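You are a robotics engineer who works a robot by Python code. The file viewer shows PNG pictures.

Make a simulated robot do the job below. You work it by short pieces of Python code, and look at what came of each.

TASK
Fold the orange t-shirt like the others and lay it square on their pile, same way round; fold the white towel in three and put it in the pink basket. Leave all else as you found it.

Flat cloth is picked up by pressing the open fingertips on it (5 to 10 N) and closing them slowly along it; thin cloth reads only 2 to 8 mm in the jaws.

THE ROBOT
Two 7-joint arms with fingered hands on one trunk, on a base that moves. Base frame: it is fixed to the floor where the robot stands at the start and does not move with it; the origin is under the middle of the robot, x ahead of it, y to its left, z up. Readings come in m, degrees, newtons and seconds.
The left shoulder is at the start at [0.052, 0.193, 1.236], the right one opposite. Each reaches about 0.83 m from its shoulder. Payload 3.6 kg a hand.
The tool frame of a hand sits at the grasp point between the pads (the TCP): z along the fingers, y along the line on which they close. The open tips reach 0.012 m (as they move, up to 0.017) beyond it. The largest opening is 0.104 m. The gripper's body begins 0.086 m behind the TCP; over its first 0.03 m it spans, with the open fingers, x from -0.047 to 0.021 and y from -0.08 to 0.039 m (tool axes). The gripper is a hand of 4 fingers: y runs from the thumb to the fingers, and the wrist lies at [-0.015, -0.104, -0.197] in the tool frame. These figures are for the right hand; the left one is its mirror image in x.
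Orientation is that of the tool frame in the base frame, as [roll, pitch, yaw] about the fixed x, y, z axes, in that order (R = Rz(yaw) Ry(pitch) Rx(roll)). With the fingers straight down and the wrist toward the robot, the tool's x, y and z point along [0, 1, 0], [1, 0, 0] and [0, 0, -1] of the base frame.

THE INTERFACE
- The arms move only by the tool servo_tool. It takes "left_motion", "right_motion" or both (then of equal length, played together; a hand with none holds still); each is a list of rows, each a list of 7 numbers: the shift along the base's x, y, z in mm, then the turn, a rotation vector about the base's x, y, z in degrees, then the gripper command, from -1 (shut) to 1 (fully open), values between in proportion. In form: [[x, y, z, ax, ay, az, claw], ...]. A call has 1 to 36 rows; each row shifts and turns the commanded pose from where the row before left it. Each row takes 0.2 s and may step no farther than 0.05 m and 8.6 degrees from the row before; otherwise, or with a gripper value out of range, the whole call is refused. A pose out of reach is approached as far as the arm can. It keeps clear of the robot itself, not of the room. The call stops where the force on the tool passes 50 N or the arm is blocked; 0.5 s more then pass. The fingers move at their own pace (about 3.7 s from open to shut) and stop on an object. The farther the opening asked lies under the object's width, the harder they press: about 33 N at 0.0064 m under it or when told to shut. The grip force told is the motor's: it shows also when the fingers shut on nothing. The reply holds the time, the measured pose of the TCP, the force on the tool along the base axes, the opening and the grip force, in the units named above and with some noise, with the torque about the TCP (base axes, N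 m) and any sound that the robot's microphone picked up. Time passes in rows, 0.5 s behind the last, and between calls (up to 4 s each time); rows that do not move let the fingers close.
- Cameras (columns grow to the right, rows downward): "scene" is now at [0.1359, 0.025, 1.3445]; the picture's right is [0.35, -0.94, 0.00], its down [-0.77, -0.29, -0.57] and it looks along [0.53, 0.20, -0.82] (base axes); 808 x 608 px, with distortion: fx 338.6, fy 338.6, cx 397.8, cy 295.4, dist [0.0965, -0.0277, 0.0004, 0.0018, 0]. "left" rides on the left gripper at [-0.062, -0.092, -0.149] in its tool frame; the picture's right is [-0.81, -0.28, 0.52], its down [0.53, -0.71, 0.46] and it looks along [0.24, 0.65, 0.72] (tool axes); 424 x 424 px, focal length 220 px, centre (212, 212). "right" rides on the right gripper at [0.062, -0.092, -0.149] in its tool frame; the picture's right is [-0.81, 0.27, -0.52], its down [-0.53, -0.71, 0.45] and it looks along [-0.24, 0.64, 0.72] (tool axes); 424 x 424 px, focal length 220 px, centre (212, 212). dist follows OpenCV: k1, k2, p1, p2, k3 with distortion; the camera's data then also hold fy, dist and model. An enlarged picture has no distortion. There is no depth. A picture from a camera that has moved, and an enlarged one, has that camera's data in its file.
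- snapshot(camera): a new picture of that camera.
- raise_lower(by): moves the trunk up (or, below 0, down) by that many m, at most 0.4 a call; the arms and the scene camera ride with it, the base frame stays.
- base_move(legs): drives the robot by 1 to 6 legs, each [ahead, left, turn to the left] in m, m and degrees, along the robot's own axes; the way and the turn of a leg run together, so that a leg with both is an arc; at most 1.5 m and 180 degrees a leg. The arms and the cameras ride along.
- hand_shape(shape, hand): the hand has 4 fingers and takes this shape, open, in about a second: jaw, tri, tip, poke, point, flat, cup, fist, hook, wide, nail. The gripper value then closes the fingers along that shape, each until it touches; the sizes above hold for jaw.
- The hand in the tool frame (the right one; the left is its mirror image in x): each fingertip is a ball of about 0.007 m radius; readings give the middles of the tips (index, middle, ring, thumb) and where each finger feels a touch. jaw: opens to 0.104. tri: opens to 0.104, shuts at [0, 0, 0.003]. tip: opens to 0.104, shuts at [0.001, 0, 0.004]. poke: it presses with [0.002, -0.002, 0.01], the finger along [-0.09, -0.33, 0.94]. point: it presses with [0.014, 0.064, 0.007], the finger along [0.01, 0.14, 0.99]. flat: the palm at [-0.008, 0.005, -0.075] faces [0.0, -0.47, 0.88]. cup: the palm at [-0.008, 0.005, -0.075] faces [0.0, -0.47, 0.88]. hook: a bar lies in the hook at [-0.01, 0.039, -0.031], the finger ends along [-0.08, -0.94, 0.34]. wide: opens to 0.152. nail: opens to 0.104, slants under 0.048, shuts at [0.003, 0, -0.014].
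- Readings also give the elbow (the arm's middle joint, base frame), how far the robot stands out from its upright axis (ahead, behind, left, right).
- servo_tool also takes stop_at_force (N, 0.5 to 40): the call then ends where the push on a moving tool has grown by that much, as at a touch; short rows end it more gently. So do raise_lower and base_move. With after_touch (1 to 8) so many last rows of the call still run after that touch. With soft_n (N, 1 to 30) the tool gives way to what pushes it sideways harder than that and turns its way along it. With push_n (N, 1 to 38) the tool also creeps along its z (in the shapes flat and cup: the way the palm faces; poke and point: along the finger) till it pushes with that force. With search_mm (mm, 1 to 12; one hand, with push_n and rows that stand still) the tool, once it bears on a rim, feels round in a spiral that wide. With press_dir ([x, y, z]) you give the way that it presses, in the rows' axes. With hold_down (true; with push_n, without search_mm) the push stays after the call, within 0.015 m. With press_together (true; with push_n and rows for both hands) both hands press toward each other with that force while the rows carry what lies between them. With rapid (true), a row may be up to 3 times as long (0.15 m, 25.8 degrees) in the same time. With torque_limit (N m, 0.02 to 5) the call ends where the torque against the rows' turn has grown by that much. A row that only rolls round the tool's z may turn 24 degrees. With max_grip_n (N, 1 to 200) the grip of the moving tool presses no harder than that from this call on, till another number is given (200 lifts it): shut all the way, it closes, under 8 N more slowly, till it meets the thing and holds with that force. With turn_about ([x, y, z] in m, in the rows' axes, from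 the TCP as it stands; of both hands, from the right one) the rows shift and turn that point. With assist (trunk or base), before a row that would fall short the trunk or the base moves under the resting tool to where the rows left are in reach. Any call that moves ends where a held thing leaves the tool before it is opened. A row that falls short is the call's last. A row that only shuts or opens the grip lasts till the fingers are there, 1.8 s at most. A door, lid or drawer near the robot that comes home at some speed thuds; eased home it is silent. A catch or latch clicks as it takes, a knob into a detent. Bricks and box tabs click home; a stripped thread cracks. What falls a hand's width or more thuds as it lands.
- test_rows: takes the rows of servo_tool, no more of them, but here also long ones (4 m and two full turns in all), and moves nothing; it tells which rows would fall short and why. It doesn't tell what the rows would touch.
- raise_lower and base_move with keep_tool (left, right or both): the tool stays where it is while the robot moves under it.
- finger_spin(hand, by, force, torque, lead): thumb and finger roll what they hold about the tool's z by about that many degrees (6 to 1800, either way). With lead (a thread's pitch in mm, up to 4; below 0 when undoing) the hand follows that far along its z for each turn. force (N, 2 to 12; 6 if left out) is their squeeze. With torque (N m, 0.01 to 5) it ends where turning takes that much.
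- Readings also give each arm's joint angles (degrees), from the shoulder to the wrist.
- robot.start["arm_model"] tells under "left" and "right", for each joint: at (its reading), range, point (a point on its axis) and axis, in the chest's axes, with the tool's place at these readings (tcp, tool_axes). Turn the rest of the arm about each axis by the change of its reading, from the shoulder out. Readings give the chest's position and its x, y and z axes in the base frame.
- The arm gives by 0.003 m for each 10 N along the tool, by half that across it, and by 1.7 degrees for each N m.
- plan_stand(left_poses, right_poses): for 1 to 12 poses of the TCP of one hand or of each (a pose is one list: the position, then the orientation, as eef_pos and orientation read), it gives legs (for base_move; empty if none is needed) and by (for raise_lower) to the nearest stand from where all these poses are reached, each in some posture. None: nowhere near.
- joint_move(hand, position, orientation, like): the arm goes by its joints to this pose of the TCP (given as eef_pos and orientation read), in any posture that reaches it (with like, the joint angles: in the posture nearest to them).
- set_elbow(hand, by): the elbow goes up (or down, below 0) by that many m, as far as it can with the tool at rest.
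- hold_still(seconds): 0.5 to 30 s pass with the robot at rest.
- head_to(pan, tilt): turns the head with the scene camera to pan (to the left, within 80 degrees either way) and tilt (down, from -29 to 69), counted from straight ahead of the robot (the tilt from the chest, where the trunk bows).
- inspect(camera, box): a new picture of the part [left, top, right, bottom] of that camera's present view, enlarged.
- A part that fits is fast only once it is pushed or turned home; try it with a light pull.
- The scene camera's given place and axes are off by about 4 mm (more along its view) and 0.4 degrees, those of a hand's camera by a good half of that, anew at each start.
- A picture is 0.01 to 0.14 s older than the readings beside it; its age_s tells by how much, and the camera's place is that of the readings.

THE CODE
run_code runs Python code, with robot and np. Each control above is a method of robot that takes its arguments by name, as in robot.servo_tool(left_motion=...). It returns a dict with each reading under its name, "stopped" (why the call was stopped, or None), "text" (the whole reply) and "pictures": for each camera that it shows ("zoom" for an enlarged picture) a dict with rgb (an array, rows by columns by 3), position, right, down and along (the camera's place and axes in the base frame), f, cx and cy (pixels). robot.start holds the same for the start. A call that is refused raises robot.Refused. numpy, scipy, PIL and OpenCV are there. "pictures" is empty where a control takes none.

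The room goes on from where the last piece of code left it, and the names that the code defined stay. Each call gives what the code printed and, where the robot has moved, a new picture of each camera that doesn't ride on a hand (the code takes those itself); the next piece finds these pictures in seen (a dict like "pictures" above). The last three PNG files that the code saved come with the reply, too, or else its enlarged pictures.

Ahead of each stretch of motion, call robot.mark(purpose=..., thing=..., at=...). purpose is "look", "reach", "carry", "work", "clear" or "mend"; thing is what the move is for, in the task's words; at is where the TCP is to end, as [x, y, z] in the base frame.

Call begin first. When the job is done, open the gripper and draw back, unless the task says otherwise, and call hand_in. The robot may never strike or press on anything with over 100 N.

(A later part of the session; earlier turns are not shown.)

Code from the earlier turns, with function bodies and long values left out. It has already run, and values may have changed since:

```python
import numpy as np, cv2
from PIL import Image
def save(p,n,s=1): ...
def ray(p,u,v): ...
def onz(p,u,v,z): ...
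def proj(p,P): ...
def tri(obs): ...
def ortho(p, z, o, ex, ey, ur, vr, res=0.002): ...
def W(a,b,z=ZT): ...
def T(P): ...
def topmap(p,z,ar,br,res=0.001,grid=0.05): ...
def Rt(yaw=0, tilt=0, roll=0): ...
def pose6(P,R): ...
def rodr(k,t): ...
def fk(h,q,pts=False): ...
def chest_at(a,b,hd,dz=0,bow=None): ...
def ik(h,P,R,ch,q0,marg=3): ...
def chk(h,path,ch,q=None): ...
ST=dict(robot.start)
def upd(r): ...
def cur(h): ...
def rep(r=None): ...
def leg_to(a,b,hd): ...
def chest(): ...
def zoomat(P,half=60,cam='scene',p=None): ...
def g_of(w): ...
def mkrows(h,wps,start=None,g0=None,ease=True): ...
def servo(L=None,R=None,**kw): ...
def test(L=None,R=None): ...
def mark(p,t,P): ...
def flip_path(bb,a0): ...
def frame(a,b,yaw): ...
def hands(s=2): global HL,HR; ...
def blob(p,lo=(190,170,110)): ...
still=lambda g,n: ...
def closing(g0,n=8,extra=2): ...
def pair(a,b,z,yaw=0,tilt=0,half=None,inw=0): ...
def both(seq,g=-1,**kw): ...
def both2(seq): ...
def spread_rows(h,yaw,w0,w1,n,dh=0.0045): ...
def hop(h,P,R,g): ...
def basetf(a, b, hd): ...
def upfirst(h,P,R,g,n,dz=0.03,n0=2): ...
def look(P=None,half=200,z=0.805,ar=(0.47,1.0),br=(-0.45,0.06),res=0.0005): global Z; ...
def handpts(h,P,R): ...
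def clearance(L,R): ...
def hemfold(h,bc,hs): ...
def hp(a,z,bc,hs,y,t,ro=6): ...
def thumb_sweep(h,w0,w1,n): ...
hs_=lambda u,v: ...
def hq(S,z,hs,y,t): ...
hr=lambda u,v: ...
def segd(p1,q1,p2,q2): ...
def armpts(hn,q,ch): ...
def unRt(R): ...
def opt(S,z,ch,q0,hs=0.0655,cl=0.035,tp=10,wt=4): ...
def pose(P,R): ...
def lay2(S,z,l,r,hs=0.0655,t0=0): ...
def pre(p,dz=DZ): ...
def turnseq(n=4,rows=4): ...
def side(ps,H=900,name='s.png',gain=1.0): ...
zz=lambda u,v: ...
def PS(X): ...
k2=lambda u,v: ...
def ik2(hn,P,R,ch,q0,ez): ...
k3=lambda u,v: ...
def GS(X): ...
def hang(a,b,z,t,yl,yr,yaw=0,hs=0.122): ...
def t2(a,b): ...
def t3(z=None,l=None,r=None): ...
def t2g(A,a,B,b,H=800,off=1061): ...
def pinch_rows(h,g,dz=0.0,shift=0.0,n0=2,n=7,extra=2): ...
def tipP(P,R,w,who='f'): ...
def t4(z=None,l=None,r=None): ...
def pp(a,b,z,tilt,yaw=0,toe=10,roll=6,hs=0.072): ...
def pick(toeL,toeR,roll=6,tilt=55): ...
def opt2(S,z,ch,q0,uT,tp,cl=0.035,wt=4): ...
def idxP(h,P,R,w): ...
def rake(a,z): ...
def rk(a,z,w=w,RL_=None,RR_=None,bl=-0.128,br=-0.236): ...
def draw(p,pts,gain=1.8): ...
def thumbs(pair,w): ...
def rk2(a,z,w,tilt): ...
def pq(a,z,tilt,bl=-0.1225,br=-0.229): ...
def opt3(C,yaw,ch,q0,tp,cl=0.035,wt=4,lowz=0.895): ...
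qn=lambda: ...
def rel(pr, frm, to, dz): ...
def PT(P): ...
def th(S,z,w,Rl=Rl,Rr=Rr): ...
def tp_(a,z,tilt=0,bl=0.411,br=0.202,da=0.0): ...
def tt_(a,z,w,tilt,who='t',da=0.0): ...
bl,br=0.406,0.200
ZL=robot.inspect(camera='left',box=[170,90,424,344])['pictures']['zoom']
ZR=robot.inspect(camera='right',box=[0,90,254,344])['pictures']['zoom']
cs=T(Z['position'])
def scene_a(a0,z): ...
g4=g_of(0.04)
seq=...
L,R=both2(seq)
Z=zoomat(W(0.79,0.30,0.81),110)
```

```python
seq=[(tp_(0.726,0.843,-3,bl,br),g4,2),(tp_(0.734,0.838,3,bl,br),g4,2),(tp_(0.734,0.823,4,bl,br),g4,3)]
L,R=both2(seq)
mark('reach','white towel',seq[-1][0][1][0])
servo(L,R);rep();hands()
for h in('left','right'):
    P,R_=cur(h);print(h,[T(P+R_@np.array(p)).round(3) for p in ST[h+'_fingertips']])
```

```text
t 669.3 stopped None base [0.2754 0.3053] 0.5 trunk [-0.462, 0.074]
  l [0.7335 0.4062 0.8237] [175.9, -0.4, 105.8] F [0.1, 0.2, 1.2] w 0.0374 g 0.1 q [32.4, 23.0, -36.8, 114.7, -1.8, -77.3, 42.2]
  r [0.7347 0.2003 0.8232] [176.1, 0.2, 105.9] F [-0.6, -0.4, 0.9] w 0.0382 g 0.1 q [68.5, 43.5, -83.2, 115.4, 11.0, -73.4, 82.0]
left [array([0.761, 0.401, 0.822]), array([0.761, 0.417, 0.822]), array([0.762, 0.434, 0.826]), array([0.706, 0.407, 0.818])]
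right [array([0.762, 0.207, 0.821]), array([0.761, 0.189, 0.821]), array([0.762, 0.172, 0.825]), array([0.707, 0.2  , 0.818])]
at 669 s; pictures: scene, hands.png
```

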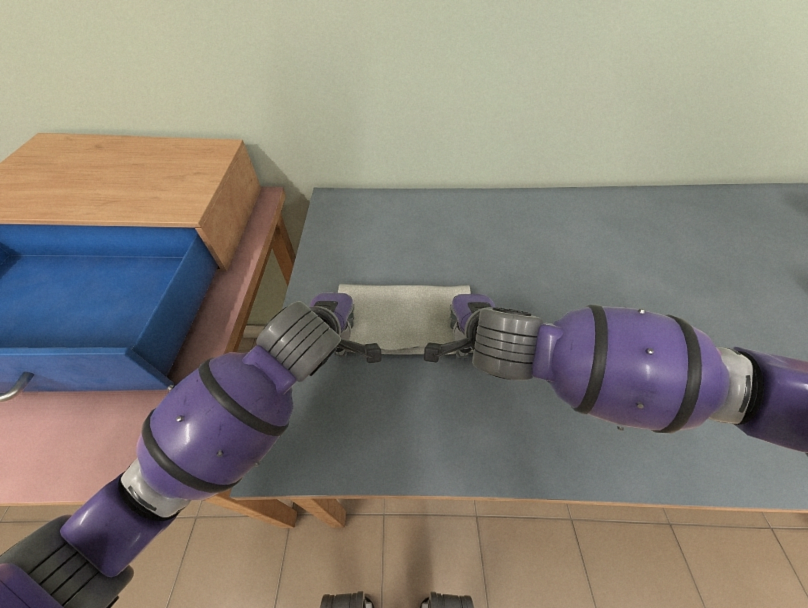

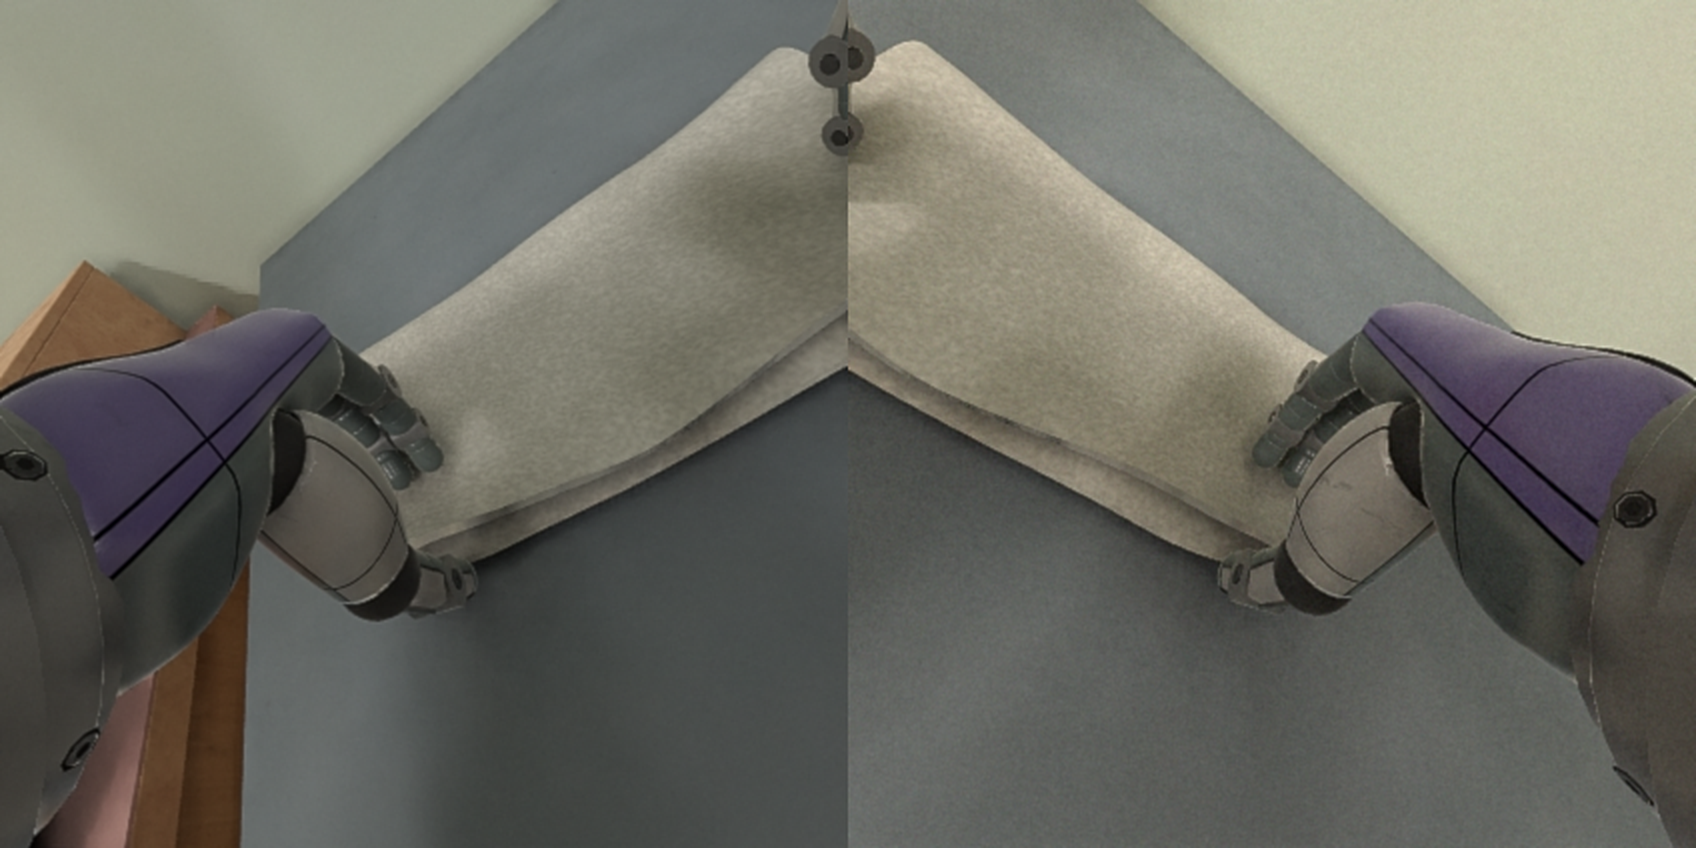

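```python
mark('work','white towel',W(0.738,0.2,0.815))
L=pinch_rows('left',g4,-0.005,0.004,n0=4,n=9,extra=1);R=pinch_rows('right',g4,-0.005,0.004,n0=4,n=9,extra=1)
servo(L,R,push_n=7);rep();hands()
ZL=robot.inspect(camera='left',box=[170,140,370,340])['pictures']['zoom']
ZR=robot.inspect(camera='right',box=[54,140,254,340])['pictures']['zoom']
side([ZL,ZR],800,'zz.png',1.4)
```

```text
t 673.8 stopped None base [0.2755 0.3053] 0.5 trunk [-0.462, 0.074]
  l [0.7376 0.4049 0.8188] [175.6, -0.3, 105.8] F [0.4, -1.1, 6.6] w 0.0116 g 33.3 q [32.5, 22.6, -36.8, 113.1, -2.1, -75.8, 42.1]
  r [0.738  0.2006 0.8186] [175.8, 0.1, 105.9] F [-1.5, 0.8, 7.7] w 0.0078 g 32.8 q [68.0, 43.0, -83.1, 114.0, 10.4, -72.4, 81.9]
at 675 s; pictures: scene, hands.png, zz.png
```

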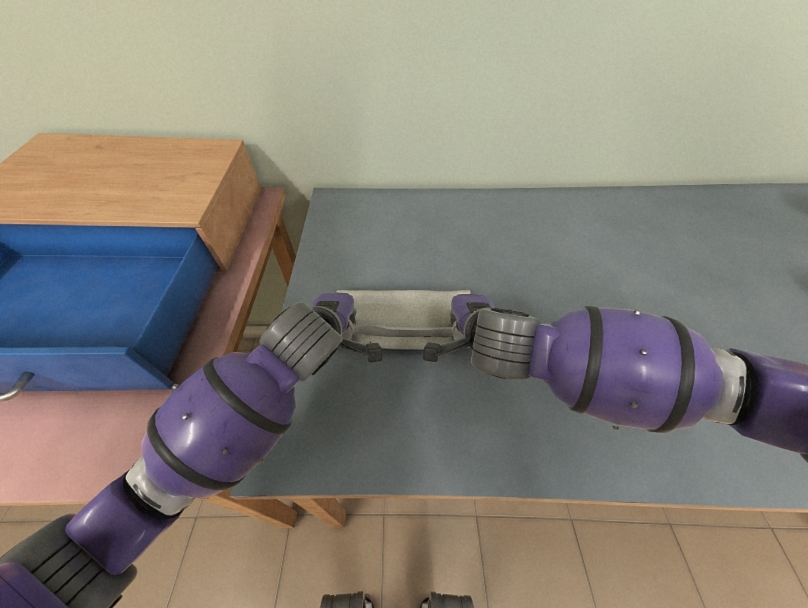

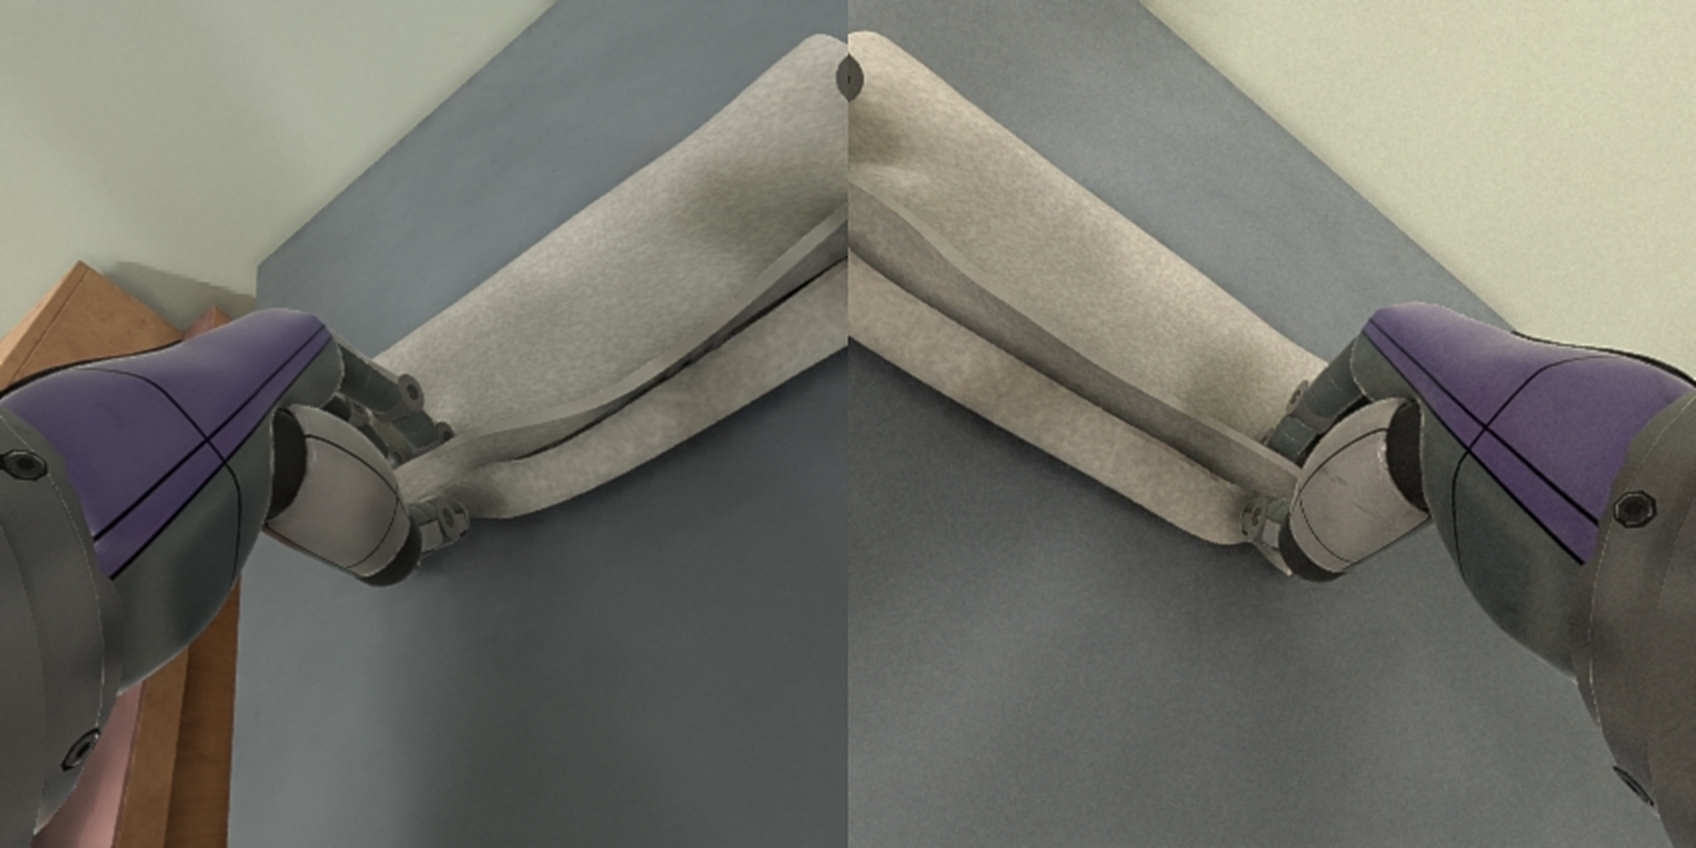

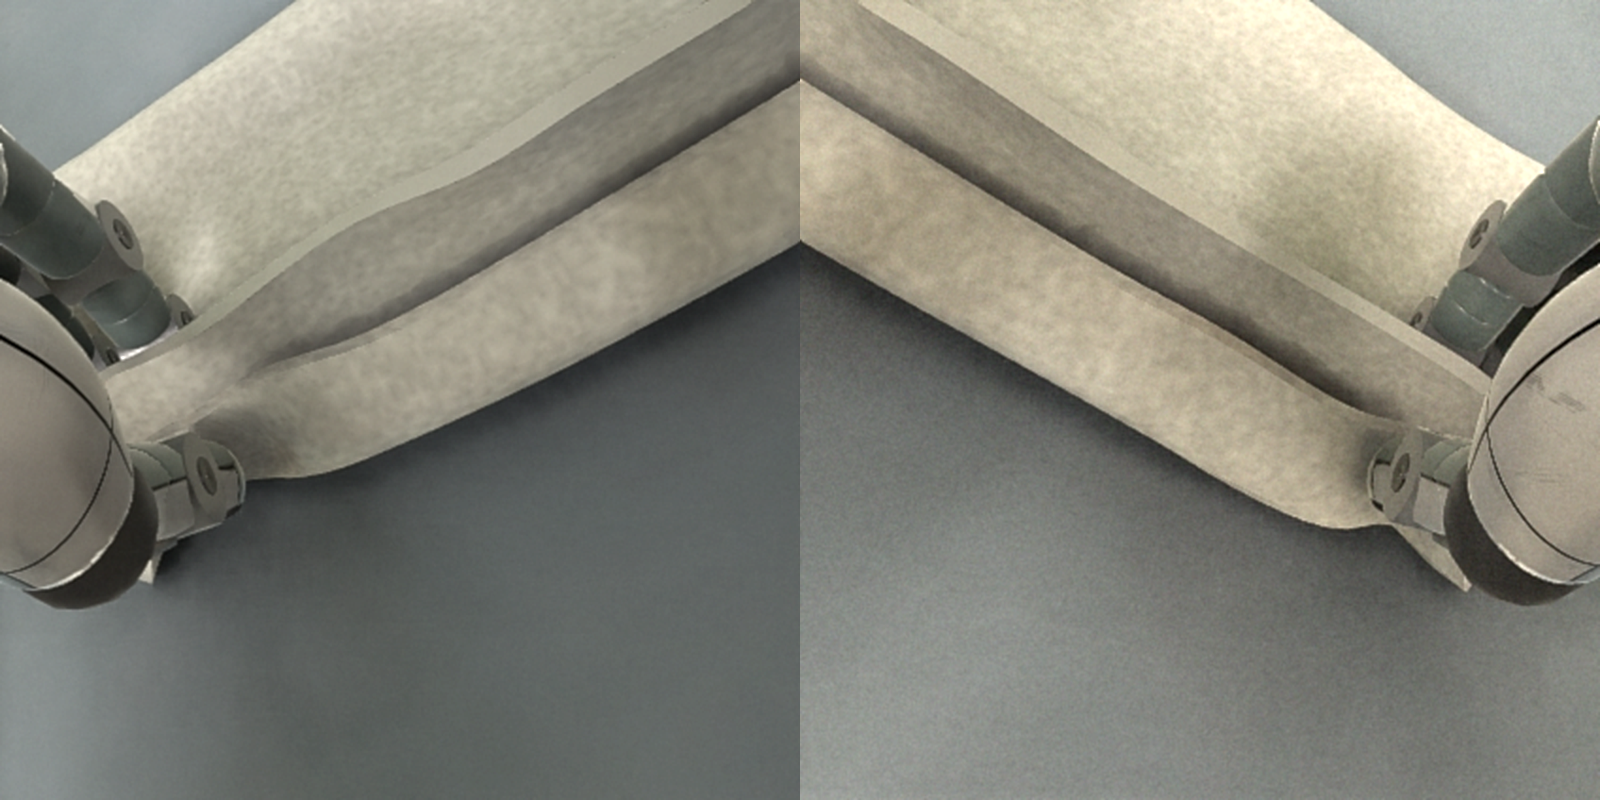

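```python
bl,br=0.404,0.201
seq=[(tp_(0.742,0.845,4,bl,br),3),(tp_(0.765,0.91,5,bl,br),4),(tp_(0.785,1.025,6,bl,br),6)]
L,R=both(seq);t_=robot.test_rows(left_motion=L,right_motion=R)['text'];print(t_)
if 'every row is in reach' in t_:
    mark('carry','white towel',seq[-1][0][1][0])
    servo(L,R);rep();hands();print(T(np.array(ST['left_elbow'])),T(np.array(ST['right_elbow'])))
    Z=zoomat(W(0.79,0.30,0.96),130);sz=Z['rgb'].shape[0]/900
    side([Z],900,'z.png',1.1)
```

```text
every row is in reach
left fingertips at the last pose, as now bent (base frame): [[0.659, 0.601, 1.019], [0.653, 0.618, 1.02], [0.643, 0.632, 1.023], [0.639, 0.6, 1.02]]
right fingertips at the last pose, as now bent (base frame): [[0.711, 0.416, 1.019], [0.715, 0.4, 1.019], [0.714, 0.382, 1.022], [0.696, 0.406, 1.021]]
t 678.0 stopped None base [0.2754 0.3053] 0.5 trunk [-0.462, 0.074]
  l [0.7854 0.4046 1.0218] [174.3, 0.3, 106.2] F [0.0, -0.2, 0.3] w 0.0077 g 33.0 q [58.0, 16.5, -29.1, 121.0, 12.0, -106.8, 34.9]
  r [0.7849 0.2002 1.0221] [174.6, 0.1, 105.9] F [-0.2, -0.3, -0.1] w 0.0062 g 33.4 q [89.3, 43.6, -69.1, 122.1, 38.2, -89.5, 70.4]
[0.5249 0.5762 1.006 ] [ 0.5606 -0.0796  1.151 ]
at 680 s; pictures: scene, hands.png, z.png
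```

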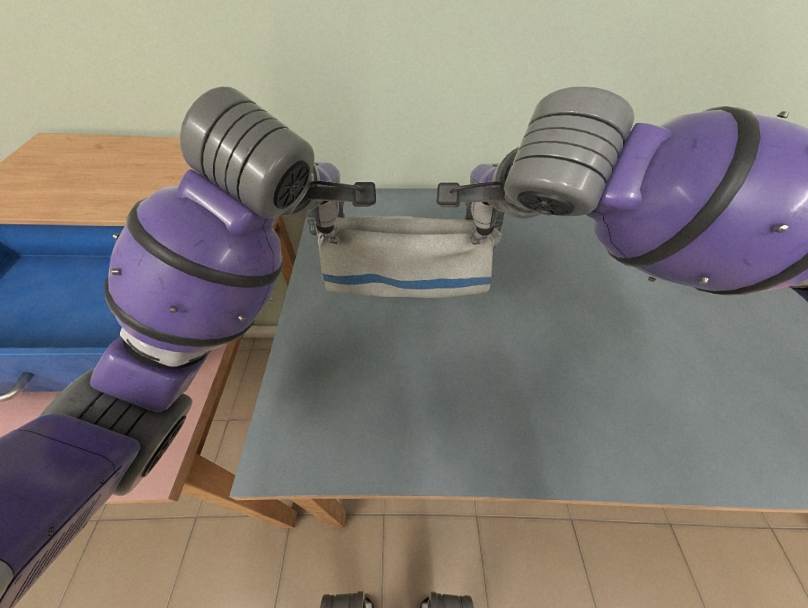

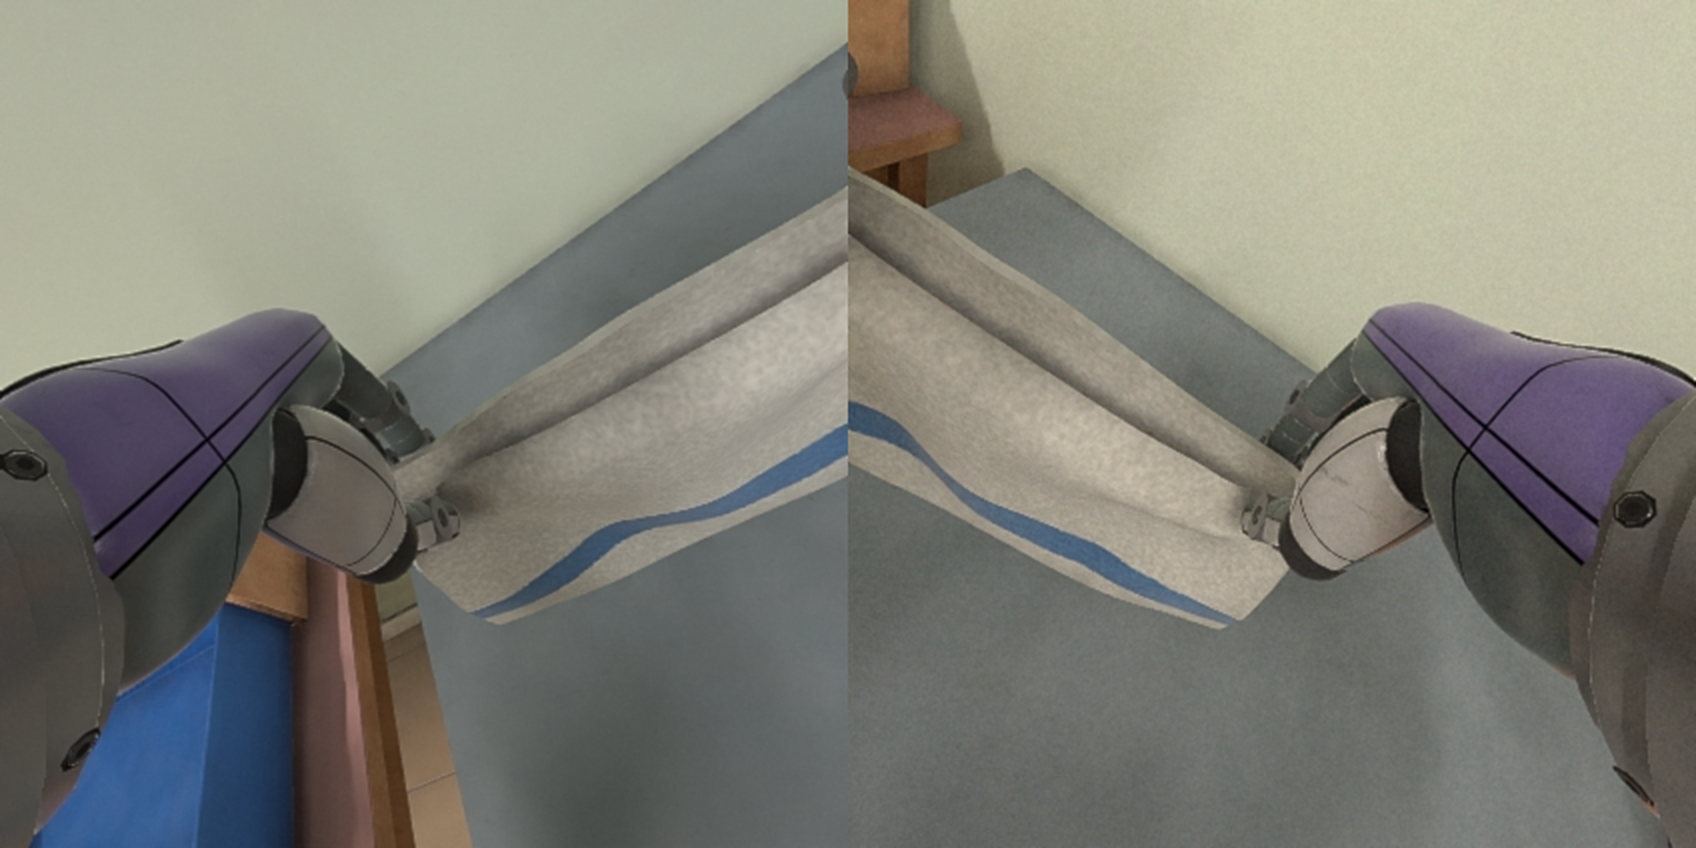

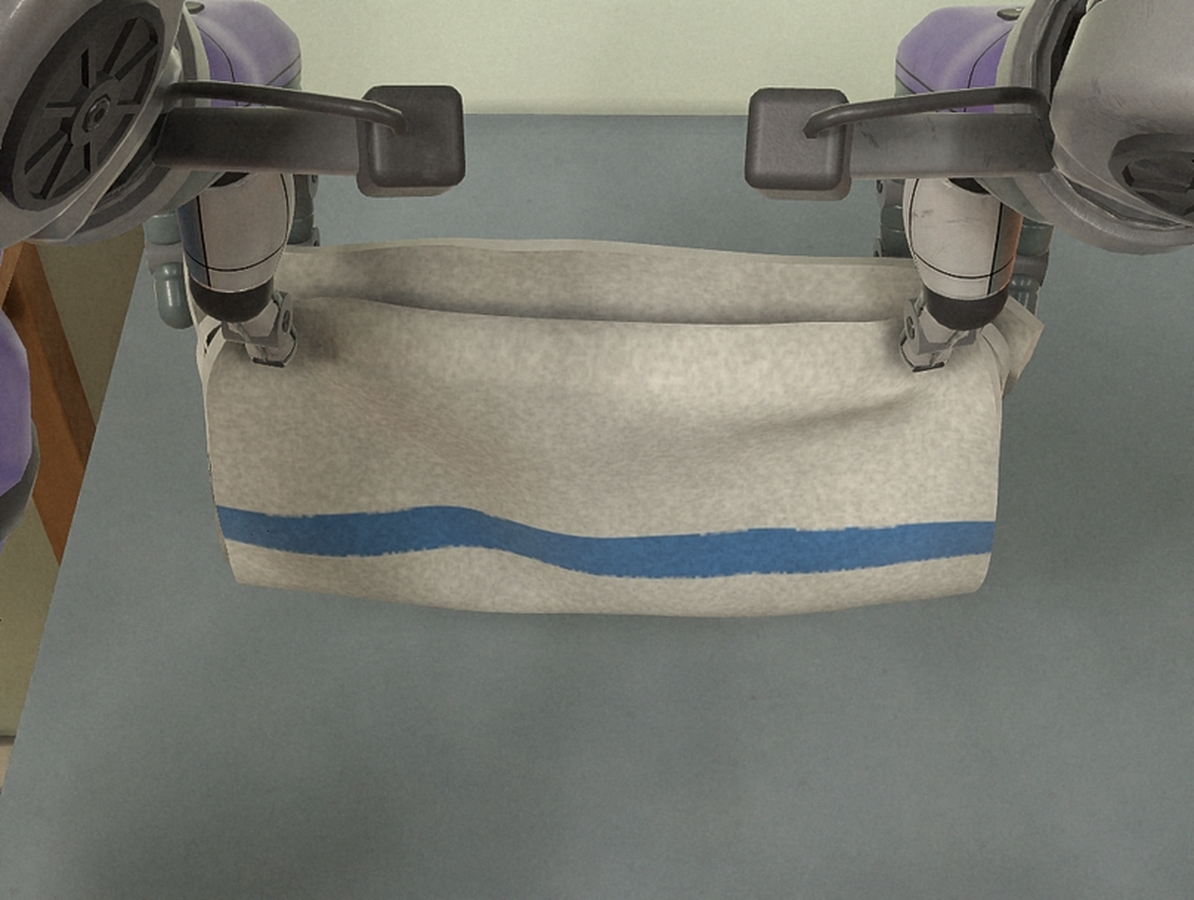

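```python
c1=t4((238,583),(497,624),None);c2=t4((978,591),None,(1222,629));print(c1,c2)
print('stripe',t4((220,522),(478,613),None),t4((995,537),None,(1235,624)))
lg=leg_to(0.278,-0.715,0);print(lg)
if min(c1[0][2],c2[0][2])>0.895:
    mark('carry','white towel',W(0.787,-0.818,1.022))
    r=upd(robot.base_move(legs=[lg]));print(r['stopped']);rep();hands()
    S2=robot.snapshot(camera='scene')['pictures']['scene']
    Image.fromarray(np.hstack([topmap(S2,0.873,(0.53,0.93),(-0.96,-0.47),0.0006),topmap(S2,0.805,(0.53,0.93),(-0.96,-0.47),0.0006)])).save('m.png')
```

```text
(array([0.776, 0.432, 0.904]), [0.0023, 0.0023]) (array([0.778, 0.158, 0.901]), [0.0037, 0.0037])
stripe (array([0.773, 0.43 , 0.94 ]), [0.0001, 0.0001]) (array([0.77 , 0.164, 0.939]), [0.0006, 0.0006])
[-0.0018379508711853648, -1.0203422379397378, -0.4999999999999975]
None
t 689.2 stopped None base [ 0.2818 -0.712 ] 0.5 trunk [-0.462, 0.074]
  l [ 0.793  -0.6105  1.0219] [174.3, 0.2, 106.2] F [0.0, -0.2, 0.4] w 0.0077 g 32.8 q [58.0, 16.5, -29.1, 121.1, 11.9, -106.8, 34.9]
  r [ 0.7928 -0.815   1.0218] [174.5, 0.1, 105.9] F [-0.8, -0.2, 0.3] w 0.0062 g 32.6 q [89.2, 43.6, -69.2, 122.1, 38.1, -89.5, 70.4]
at 690 s; pictures: scene, hands.png, m.png
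```

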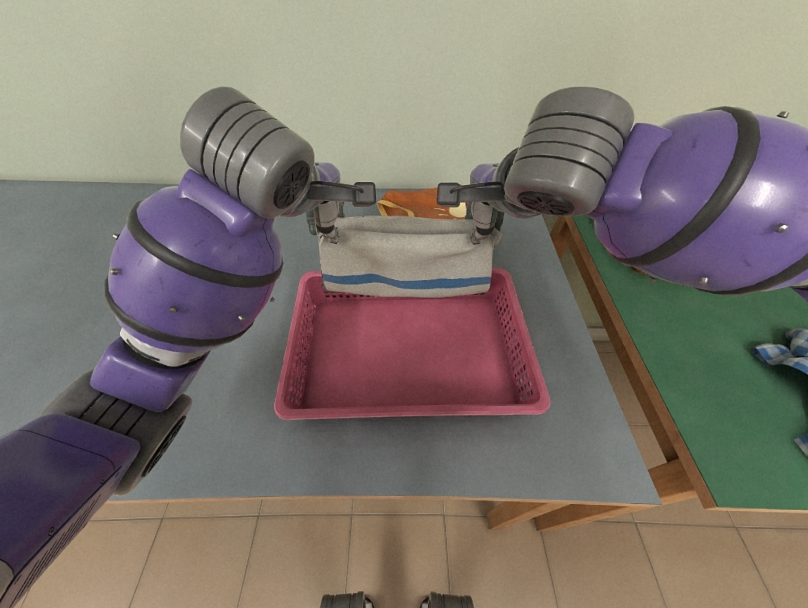

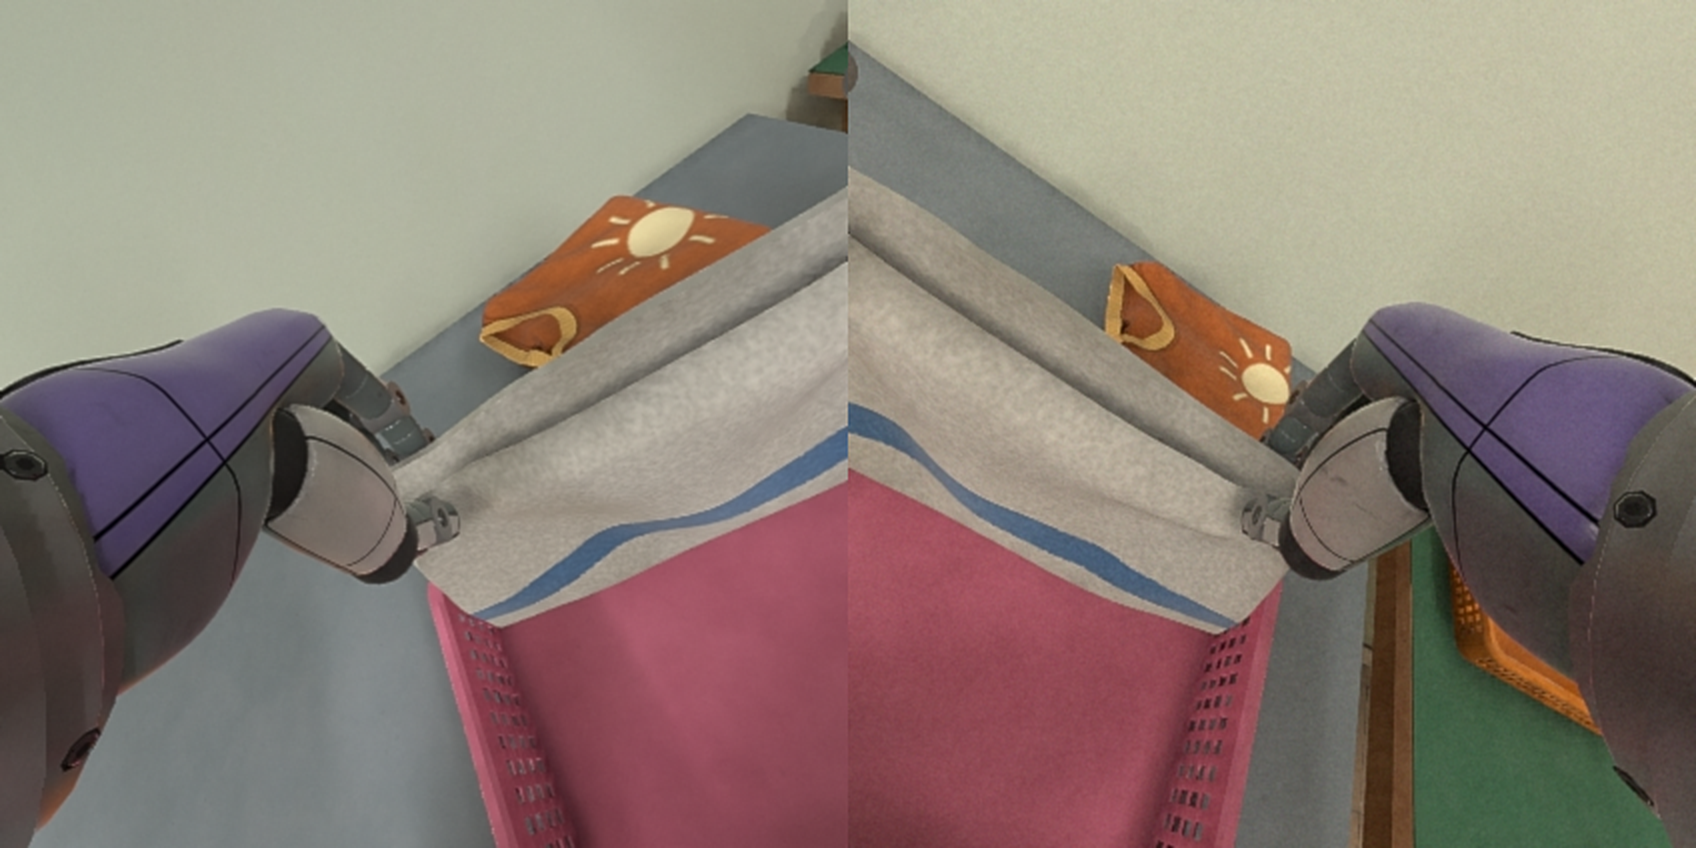

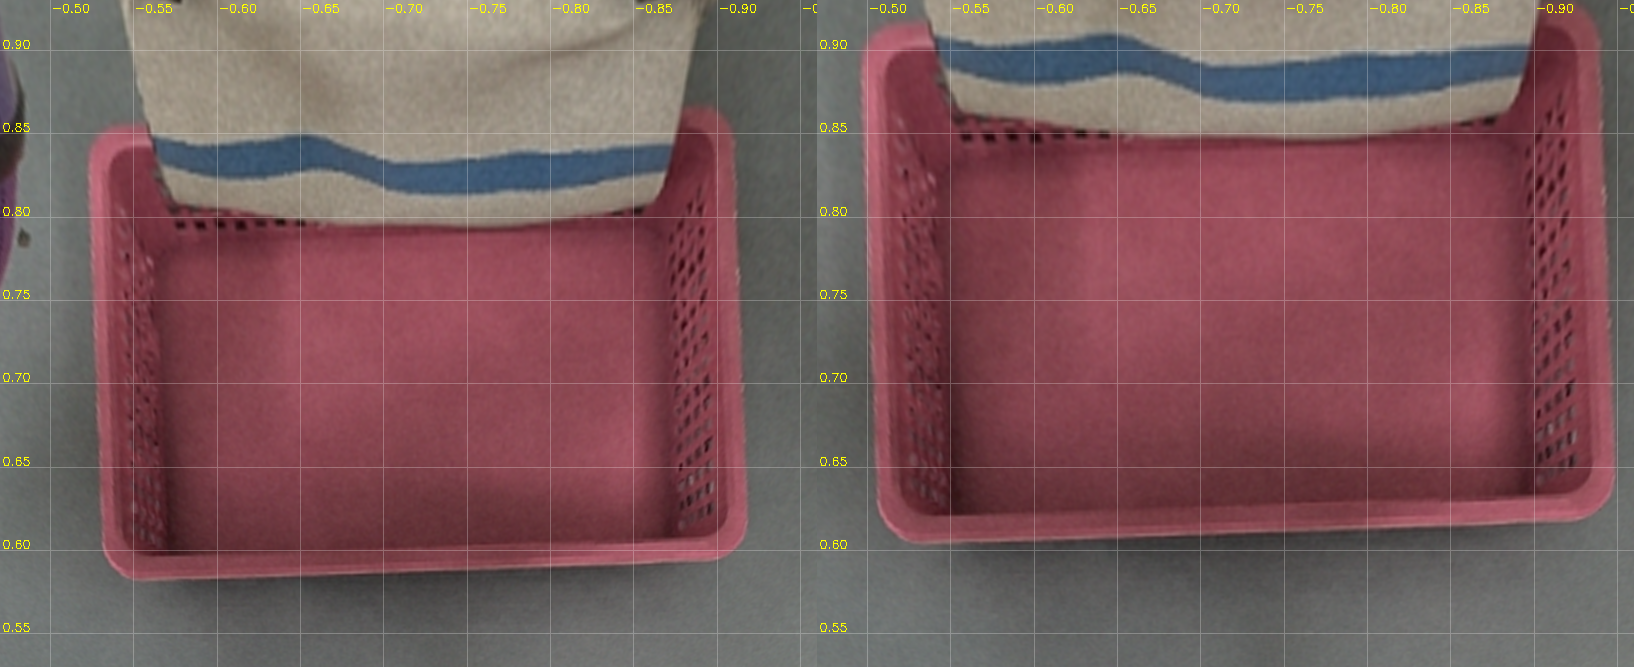

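```python
bl,br=-0.611,-0.814
def tb_(a,z,tilt): return (W(a-0.0035,bl,z),Rt(1,tilt,0)),(W(a+0.0035,br,z),Rt(1,tilt,0))
seq=[(tb_(0.808,0.965,6),3),(tb_(0.808,0.934,7),2),(tb_(0.775,0.915,10),3),(tb_(0.732,0.882,12),3),(tb_(0.70,0.848,10),3),(tb_(0.688,0.829,6),3)]
L,R=both(seq);t_=robot.test_rows(left_motion=L,right_motion=R)['text'];print(t_)
if 'every row is in reach' in t_:
    mark('carry','white towel',seq[-1][0][1][0])
    servo(L,R);rep();hands();print(T(np.array(ST['left_elbow'])),T(np.array(ST['right_elbow'])))
    Z=zoomat(W(0.73,-0.72,0.82),150);sz=Z['rgb'].shape[0]/900
    Image.fromarray(topmap(Z,0.825,(0.55,0.92),(-0.96,-0.48),0.0005)).save('m.png')
```

```text
every row is in reach
left fingertips at the last pose, as now bent (base frame): [[0.84, -0.403, 0.826], [0.834, -0.385, 0.827], [0.823, -0.372, 0.829], [0.822, -0.404, 0.827]]
right fingertips at the last pose, as now bent (base frame): [[0.898, -0.584, 0.826], [0.903, -0.601, 0.826], [0.902, -0.618, 0.829], [0.883, -0.595, 0.828]]
t 693.7 stopped None base [ 0.2817 -0.7119] 0.5 trunk [-0.462, 0.074]
  l [ 0.684  -0.6108  0.8291] [173.8, 0.1, 106.8] F [-0.1, 0.0, 1.3] w 0.0074 g 33.2 q [23.0, 25.8, -38.5, 125.6, -9.4, -78.8, 46.7]
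  r [ 0.6911 -0.8138  0.8288] [174.1, 0.0, 106.8] F [-0.1, -0.1, 0.5] w 0.0058 g 33.2 q [62.2, 46.9, -83.6, 125.5, 2.6, -78.4, 84.9]
[ 0.3616 -0.3952  0.947 ] [ 0.4935 -1.1076  1.06  ]
at 694 s; pictures: scene, hands.png, m.png
```

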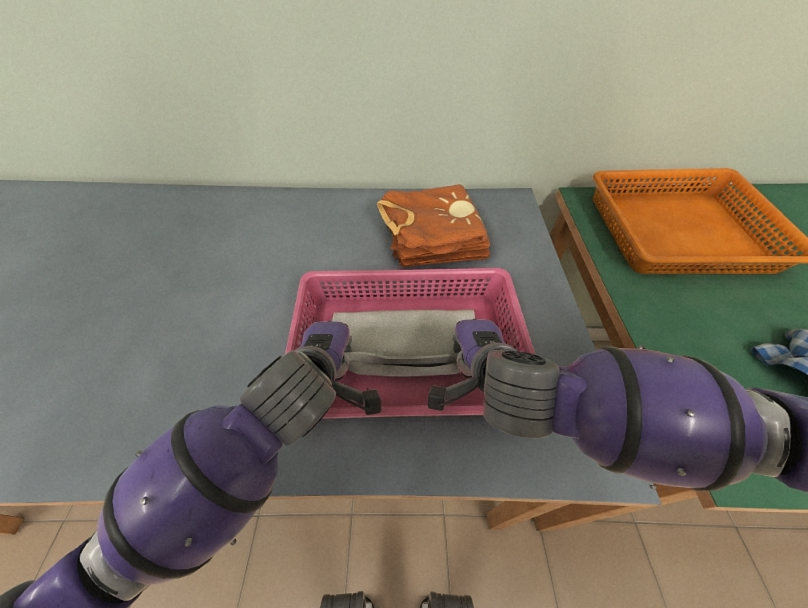

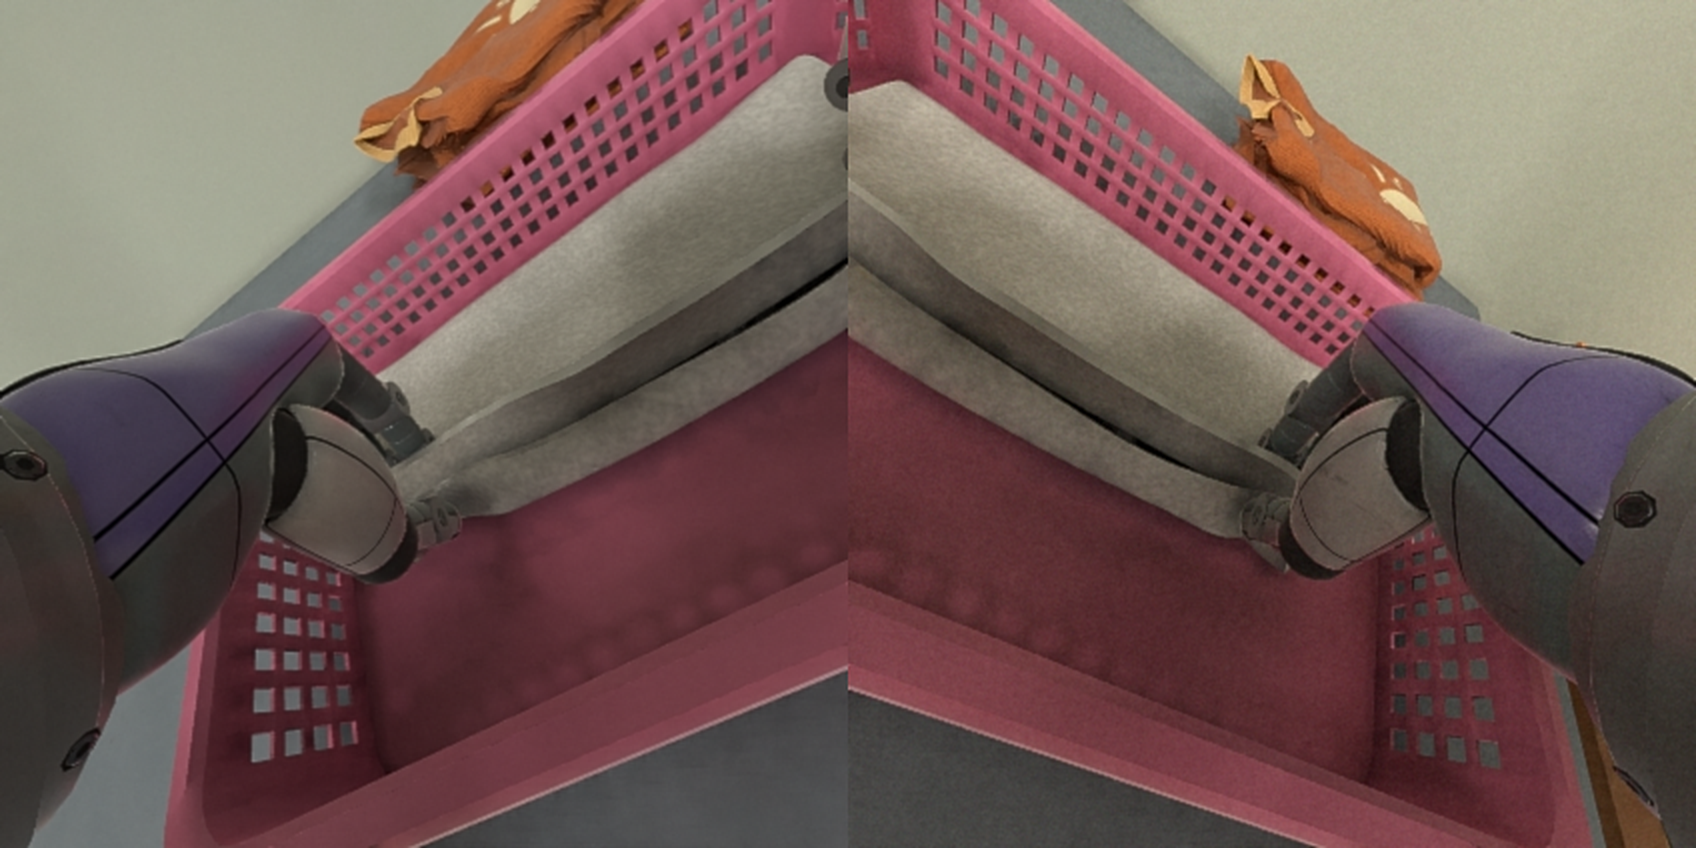

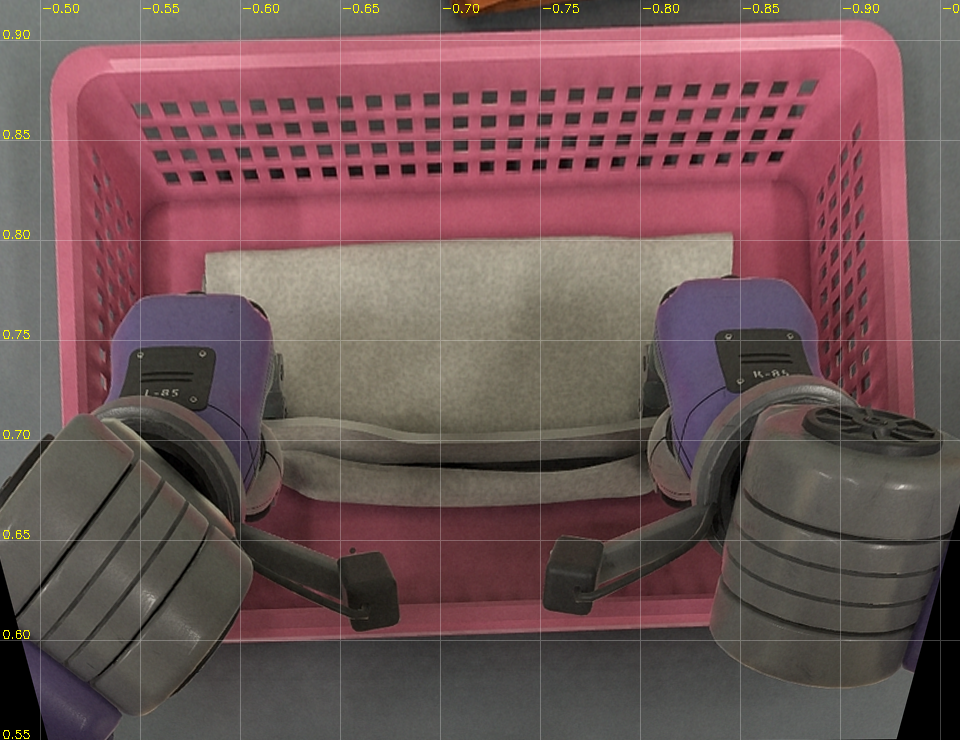

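```python
def tbf(a,z,w,tilt):
    R_=Rt(1,tilt,0);return (tipP(W(a-0.0035,bl,z),R_,w,'f'),R_),(tipP(W(a+0.0035,br,z),R_,w,'f'),R_)
seq=[(tbf(0.698,0.828,0.02,4),g_of(0.022),3),(tbf(0.694,0.836,0.038,0),g_of(0.038),4)]
L,R=both2(seq)
mark('clear','white towel',seq[-1][0][1][0])
servo(L,R);rep();hands()
Z=zoomat(W(0.73,-0.72,0.82),150);sz=Z['rgb'].shape[0]/900
Image.fromarray(topmap(Z,0.825,(0.55,0.92),(-0.96,-0.48),0.0005)).save('m.png')
```

```text
t 695.8 stopped None base [ 0.2817 -0.7119] 0.5 trunk [-0.462, 0.074]
  l [ 0.6646 -0.6116  0.8395] [180.0, 0.1, 106.8] F [0.0, -0.1, 0.5] w 0.035 g 0.0 q [24.9, 25.6, -38.0, 129.0, -3.4, -87.8, 45.1]
  r [ 0.6718 -0.8144  0.8403] [180.0, -0.1, 106.8] F [-0.3, -0.1, 0.5] w 0.0362 g 0.1 q [65.0, 47.8, -83.0, 129.1, 11.8, -81.9, 83.4]
at 696 s; pictures: scene, hands.png, m.png
```

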